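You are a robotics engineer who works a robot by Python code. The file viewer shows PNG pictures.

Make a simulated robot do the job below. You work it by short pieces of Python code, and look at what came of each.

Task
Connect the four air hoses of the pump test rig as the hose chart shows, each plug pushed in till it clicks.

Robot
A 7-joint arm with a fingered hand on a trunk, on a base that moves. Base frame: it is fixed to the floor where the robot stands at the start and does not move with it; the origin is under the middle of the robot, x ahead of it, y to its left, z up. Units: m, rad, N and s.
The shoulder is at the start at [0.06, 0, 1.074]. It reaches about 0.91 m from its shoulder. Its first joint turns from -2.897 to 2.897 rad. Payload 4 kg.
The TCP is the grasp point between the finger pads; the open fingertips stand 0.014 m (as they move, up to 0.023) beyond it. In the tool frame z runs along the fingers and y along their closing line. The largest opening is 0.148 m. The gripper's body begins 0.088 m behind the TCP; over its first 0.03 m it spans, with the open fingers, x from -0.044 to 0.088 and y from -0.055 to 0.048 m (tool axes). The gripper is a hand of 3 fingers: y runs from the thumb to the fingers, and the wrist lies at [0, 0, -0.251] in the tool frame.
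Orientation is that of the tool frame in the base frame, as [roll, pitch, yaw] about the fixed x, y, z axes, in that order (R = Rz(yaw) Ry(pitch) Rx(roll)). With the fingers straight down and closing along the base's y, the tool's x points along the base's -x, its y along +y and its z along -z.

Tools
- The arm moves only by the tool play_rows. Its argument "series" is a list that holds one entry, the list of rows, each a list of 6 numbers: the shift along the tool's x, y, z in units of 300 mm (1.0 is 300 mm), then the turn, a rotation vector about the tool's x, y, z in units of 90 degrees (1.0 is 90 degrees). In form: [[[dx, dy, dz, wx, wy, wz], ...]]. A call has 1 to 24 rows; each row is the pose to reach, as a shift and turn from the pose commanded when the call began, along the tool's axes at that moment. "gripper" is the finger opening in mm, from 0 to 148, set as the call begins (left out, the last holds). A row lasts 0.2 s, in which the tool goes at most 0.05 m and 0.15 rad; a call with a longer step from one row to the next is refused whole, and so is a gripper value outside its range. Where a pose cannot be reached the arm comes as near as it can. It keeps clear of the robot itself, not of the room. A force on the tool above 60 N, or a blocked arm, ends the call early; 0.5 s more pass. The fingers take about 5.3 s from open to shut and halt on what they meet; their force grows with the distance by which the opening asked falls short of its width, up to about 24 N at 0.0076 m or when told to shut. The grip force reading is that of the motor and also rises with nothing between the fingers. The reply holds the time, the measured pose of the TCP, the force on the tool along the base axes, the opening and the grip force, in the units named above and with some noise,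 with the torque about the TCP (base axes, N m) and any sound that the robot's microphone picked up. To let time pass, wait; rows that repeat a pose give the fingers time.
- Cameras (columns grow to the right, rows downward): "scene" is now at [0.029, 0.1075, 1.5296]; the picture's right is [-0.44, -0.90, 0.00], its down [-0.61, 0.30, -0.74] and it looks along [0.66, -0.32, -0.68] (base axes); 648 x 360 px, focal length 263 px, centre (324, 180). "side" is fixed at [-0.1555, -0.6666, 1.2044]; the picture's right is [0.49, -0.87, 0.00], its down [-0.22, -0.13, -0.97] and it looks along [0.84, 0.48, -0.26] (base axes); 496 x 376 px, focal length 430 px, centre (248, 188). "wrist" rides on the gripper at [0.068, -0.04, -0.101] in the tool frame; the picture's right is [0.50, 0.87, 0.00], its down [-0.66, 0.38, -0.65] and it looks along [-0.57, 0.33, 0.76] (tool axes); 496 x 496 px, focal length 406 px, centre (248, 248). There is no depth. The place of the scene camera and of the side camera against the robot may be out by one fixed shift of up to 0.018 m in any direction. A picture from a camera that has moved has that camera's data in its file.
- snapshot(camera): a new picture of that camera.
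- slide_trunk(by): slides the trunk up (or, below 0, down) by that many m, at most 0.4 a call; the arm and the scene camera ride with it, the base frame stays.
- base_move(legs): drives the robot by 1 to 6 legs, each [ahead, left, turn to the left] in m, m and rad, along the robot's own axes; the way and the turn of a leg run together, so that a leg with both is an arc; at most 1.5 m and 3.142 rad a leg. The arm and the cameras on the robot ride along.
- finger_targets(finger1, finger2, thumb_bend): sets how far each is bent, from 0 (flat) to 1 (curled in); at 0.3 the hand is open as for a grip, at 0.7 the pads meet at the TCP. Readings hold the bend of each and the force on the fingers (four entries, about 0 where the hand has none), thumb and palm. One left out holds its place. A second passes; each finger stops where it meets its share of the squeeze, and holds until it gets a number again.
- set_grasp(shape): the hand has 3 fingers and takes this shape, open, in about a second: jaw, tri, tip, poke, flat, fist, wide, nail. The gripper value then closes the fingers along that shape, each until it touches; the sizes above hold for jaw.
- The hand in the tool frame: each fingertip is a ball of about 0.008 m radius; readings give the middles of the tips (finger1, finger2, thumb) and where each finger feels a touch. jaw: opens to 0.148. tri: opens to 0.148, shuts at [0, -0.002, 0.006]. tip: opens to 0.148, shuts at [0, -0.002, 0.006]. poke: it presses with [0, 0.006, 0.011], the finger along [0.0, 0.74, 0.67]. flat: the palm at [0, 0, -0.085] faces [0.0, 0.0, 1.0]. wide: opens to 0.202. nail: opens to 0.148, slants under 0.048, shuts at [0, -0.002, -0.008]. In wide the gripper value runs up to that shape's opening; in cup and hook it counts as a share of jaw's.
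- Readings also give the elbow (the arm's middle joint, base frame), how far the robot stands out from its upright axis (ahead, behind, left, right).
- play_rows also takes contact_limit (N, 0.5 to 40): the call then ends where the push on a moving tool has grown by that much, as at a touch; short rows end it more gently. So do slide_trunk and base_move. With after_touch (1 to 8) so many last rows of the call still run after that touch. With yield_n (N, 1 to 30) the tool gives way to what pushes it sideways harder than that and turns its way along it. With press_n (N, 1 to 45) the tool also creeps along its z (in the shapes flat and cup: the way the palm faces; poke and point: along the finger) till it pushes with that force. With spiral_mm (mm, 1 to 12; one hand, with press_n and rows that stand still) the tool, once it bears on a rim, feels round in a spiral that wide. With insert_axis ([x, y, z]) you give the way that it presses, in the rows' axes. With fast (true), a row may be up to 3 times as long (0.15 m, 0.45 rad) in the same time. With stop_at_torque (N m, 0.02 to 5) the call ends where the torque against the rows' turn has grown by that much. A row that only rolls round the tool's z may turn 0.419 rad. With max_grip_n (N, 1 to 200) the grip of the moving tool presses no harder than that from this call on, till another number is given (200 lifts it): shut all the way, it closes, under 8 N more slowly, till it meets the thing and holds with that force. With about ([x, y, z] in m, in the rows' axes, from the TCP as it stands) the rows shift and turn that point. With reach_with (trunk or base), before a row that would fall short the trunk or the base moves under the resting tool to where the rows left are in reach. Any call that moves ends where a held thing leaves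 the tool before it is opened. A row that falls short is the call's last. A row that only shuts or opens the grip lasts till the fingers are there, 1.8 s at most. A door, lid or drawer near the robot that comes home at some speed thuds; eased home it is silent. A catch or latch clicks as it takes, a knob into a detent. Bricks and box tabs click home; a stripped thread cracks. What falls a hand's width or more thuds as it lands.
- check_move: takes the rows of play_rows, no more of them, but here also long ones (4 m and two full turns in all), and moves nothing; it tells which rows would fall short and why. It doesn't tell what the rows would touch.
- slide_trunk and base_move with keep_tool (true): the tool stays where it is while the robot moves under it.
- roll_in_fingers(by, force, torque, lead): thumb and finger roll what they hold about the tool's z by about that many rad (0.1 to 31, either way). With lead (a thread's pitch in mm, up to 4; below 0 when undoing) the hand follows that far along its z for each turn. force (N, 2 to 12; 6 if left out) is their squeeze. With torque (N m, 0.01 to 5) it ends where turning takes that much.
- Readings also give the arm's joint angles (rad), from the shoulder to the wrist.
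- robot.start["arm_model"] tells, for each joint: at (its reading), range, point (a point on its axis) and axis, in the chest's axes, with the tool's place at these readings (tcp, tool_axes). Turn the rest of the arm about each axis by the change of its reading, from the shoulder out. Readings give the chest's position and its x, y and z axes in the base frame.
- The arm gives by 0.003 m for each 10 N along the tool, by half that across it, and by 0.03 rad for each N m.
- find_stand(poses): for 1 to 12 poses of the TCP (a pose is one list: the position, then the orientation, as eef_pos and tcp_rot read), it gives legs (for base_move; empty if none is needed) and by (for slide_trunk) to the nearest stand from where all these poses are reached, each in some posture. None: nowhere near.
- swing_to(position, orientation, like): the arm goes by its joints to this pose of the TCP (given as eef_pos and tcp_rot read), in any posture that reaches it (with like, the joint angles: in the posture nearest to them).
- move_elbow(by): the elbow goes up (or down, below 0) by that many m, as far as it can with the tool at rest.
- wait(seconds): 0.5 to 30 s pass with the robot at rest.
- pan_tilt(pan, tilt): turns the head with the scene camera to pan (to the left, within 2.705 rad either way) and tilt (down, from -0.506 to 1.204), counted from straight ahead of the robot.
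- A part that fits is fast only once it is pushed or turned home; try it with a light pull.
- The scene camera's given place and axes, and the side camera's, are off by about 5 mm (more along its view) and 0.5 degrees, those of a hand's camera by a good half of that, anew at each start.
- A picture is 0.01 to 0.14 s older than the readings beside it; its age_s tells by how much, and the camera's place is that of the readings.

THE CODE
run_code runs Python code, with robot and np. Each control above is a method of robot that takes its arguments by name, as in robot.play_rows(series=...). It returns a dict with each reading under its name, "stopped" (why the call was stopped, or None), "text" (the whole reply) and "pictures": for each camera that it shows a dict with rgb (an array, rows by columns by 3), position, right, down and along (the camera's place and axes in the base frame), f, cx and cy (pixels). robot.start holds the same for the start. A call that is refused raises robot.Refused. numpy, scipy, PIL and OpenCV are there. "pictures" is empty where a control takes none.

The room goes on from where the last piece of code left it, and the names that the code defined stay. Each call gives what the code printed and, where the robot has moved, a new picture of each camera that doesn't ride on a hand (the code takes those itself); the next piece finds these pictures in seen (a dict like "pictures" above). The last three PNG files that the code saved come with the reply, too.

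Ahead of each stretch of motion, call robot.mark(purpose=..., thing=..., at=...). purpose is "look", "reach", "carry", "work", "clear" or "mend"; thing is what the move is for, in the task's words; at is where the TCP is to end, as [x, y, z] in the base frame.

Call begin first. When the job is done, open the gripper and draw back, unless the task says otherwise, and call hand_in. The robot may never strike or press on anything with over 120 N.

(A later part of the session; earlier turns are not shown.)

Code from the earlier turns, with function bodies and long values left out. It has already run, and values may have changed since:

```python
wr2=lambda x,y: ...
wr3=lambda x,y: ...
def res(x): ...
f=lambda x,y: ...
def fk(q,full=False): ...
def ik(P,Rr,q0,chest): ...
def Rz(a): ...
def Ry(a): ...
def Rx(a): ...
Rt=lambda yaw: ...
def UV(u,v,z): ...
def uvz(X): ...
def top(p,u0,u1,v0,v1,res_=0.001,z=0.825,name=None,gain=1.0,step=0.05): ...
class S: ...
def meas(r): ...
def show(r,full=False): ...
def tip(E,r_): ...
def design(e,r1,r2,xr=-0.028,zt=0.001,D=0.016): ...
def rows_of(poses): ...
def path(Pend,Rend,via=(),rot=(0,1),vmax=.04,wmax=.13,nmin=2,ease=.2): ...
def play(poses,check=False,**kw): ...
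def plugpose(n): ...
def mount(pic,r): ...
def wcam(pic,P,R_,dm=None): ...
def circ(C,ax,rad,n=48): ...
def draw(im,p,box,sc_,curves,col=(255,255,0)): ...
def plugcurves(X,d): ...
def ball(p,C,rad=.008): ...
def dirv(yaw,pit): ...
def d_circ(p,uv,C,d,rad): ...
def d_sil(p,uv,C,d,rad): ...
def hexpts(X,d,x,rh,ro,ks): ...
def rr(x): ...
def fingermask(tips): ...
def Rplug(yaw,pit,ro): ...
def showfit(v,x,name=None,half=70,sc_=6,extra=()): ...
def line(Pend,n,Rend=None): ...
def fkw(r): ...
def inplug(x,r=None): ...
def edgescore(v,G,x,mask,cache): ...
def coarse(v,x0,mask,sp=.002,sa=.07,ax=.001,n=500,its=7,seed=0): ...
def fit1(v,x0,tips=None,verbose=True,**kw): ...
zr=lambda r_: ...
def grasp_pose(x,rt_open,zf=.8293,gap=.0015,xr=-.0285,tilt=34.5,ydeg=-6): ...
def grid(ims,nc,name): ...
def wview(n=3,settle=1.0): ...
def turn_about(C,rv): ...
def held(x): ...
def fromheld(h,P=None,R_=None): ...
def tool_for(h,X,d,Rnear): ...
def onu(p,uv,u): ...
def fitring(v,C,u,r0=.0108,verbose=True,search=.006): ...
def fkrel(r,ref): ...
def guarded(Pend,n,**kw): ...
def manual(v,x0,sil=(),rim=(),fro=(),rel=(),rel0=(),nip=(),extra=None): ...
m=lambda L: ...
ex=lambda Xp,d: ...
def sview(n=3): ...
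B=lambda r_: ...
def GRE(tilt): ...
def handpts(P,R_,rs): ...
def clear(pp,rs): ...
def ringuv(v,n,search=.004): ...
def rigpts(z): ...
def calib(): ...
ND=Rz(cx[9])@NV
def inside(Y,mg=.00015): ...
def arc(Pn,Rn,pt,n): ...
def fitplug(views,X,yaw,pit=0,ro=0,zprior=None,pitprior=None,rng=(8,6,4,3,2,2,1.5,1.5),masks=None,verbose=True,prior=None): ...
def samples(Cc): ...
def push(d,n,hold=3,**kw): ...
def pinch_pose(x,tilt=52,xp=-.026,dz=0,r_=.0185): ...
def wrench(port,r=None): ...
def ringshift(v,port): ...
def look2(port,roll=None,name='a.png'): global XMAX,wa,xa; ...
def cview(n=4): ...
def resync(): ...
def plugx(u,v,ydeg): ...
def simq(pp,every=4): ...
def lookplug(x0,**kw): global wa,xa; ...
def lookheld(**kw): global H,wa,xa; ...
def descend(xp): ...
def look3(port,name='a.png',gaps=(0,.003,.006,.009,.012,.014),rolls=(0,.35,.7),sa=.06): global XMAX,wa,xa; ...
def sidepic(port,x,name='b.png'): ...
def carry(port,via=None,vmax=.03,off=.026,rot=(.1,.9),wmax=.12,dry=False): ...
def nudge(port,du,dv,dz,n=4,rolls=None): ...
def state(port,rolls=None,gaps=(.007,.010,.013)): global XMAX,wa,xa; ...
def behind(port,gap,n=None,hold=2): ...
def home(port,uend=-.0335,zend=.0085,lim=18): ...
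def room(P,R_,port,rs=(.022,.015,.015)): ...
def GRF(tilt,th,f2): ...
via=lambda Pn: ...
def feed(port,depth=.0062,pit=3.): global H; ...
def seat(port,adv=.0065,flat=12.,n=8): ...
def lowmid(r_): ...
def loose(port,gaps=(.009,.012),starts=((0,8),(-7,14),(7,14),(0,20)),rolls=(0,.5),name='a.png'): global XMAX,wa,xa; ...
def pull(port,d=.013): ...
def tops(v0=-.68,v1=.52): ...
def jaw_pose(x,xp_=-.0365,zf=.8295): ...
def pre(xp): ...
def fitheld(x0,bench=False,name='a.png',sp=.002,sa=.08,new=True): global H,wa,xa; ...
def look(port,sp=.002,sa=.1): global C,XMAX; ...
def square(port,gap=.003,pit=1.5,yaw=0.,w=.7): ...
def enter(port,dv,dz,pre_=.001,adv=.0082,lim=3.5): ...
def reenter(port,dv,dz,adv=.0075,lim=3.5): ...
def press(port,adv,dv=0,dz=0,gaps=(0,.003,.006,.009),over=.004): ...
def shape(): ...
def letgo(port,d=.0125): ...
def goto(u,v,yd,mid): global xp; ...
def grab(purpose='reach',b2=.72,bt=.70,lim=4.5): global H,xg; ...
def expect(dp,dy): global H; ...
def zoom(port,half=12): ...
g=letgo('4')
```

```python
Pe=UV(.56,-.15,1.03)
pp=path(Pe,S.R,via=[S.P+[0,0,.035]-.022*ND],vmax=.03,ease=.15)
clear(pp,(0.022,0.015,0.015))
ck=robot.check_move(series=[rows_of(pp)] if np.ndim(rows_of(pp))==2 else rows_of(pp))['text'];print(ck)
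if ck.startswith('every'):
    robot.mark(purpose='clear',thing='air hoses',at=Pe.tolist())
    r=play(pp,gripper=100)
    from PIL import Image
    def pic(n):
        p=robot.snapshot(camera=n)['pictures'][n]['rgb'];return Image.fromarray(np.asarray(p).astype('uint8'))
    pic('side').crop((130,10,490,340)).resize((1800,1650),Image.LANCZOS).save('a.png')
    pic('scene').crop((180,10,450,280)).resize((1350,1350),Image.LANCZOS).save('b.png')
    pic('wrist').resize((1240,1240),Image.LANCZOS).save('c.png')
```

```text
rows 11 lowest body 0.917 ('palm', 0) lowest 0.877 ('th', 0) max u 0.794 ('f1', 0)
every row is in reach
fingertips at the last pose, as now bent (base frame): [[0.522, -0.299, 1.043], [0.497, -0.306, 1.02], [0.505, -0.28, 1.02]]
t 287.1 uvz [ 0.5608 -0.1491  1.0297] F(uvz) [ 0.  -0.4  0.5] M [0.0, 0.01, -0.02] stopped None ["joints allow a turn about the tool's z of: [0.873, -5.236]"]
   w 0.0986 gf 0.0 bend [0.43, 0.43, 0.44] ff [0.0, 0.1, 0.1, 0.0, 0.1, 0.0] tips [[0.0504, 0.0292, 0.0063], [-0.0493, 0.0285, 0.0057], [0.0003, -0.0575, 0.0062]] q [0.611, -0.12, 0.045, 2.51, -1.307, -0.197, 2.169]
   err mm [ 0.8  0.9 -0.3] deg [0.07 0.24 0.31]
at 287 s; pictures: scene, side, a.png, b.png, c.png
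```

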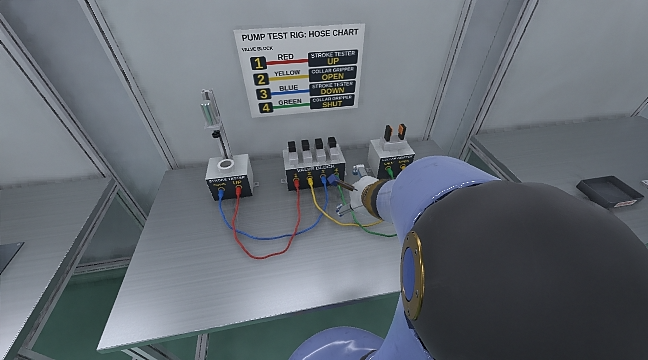

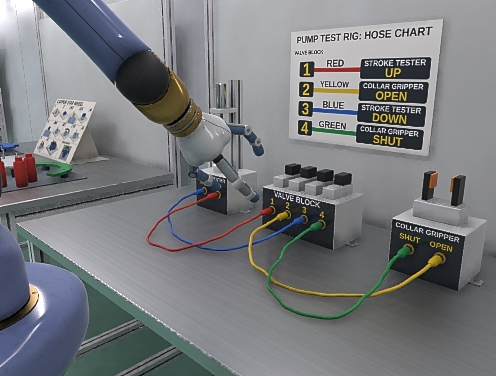

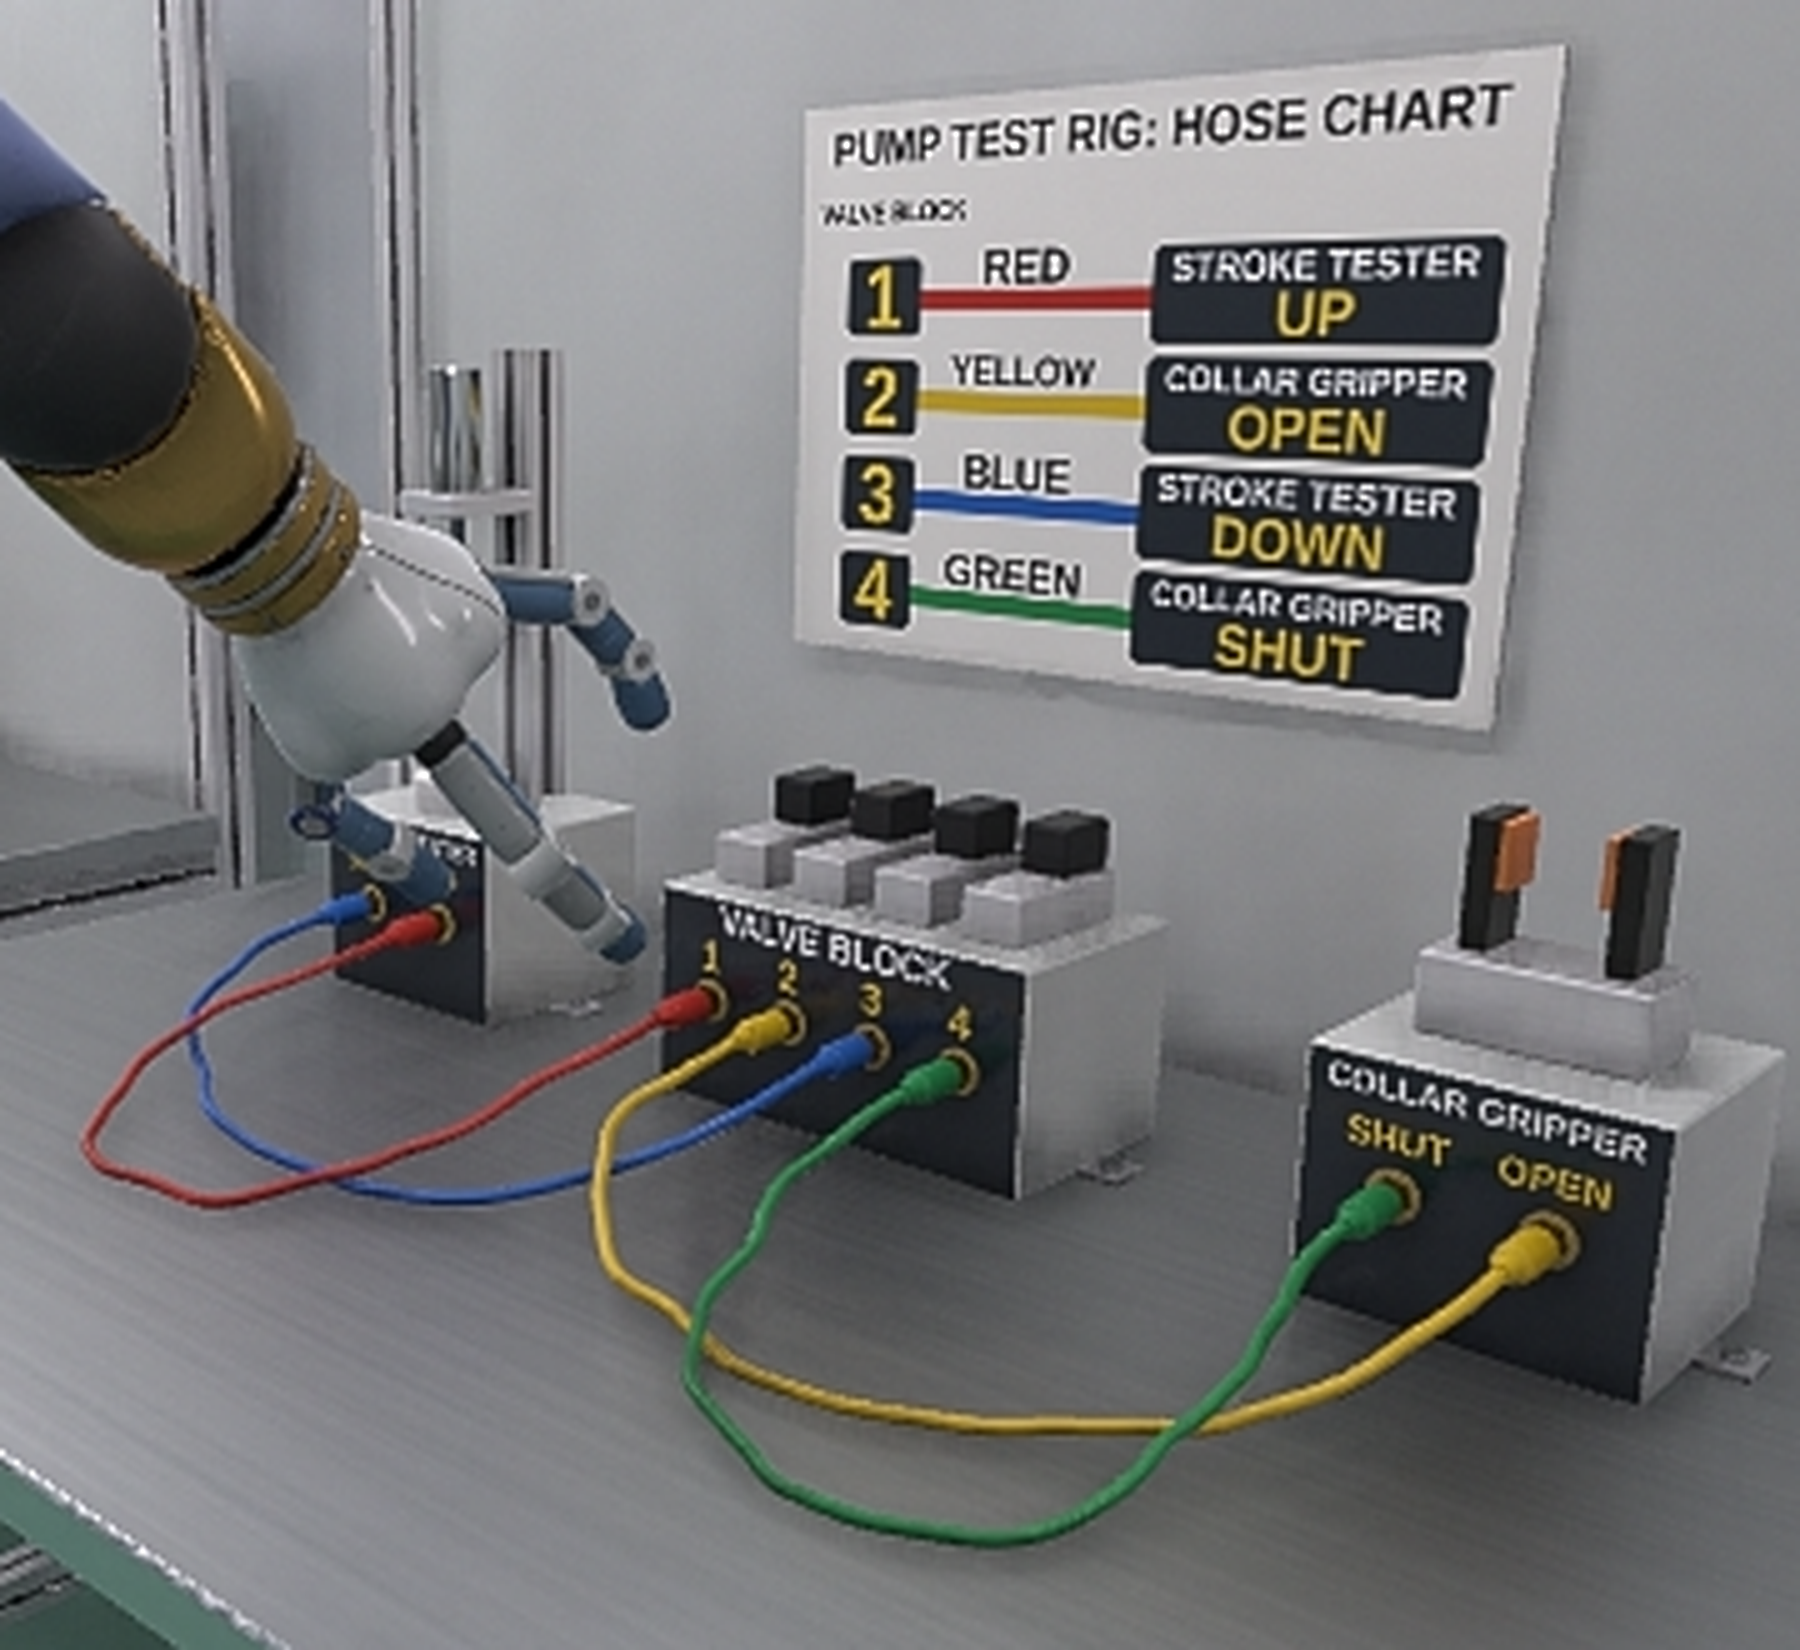

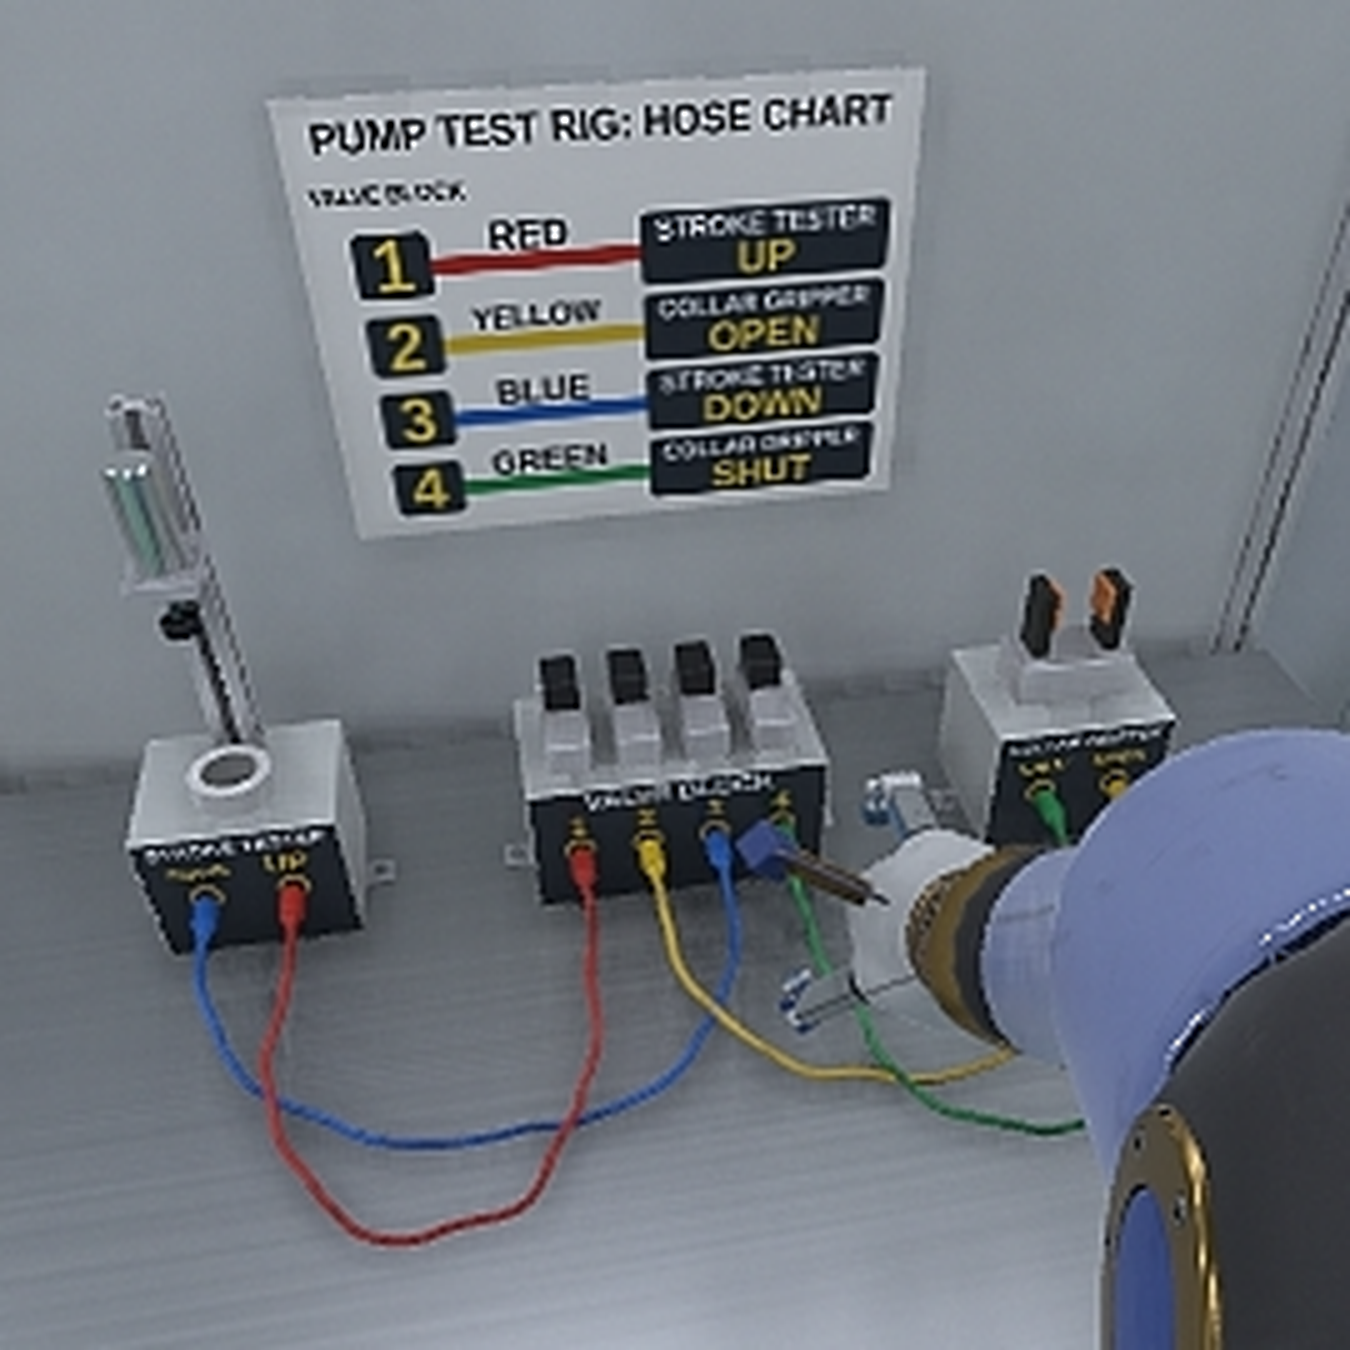

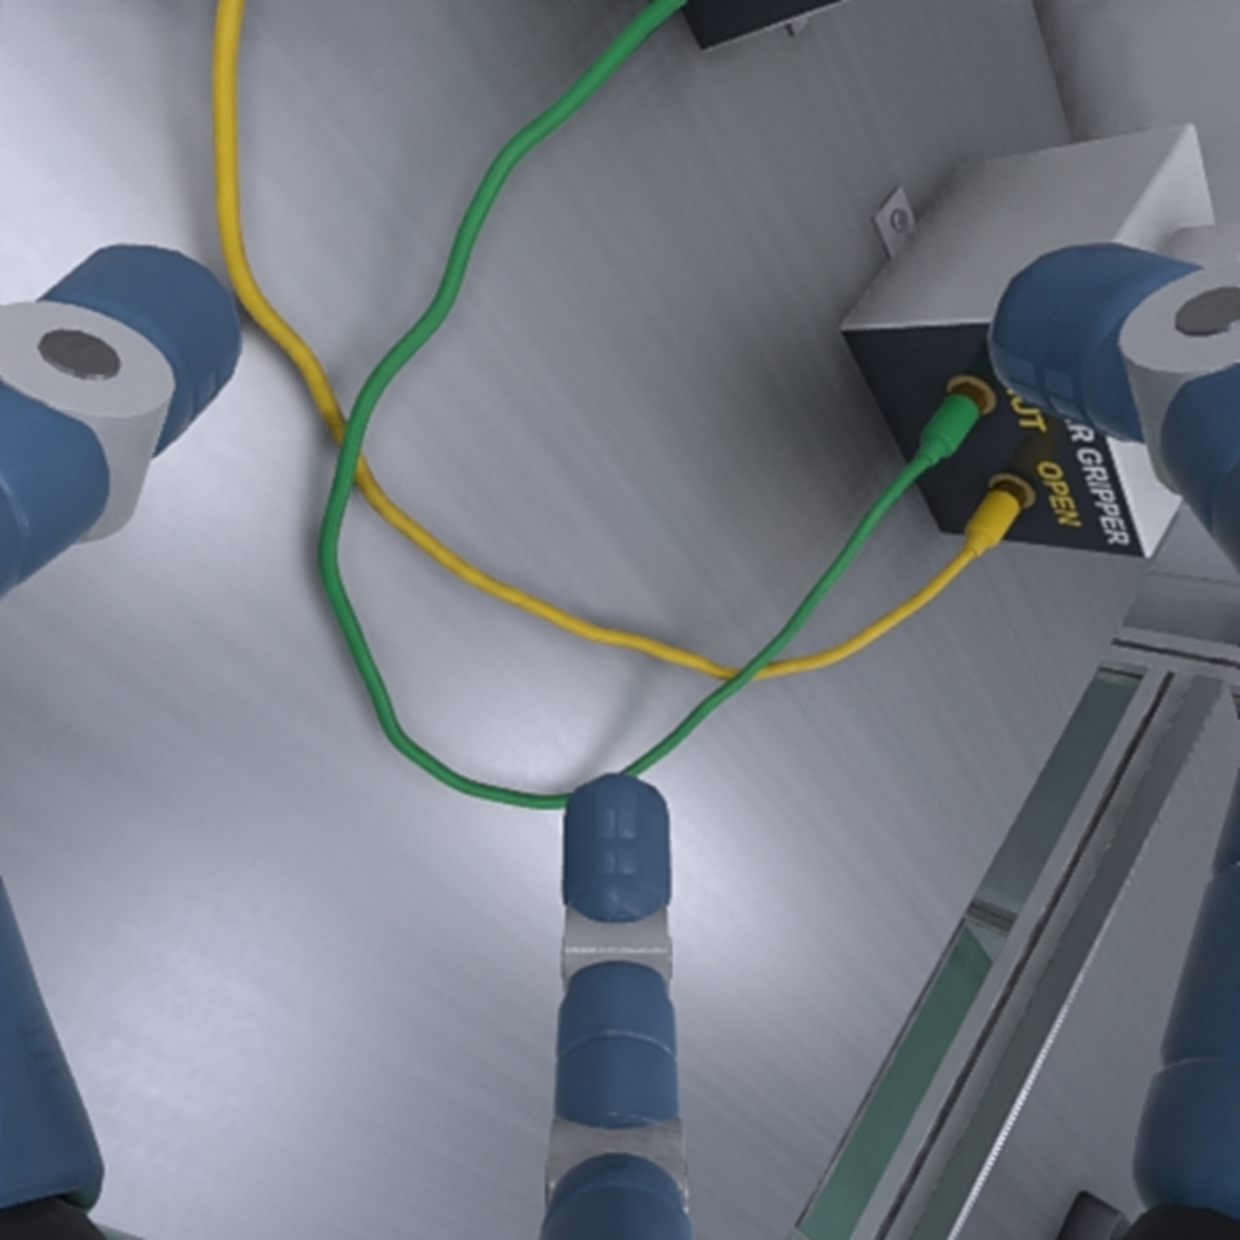

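Request:
hand_in()

```text
Handed in.
```

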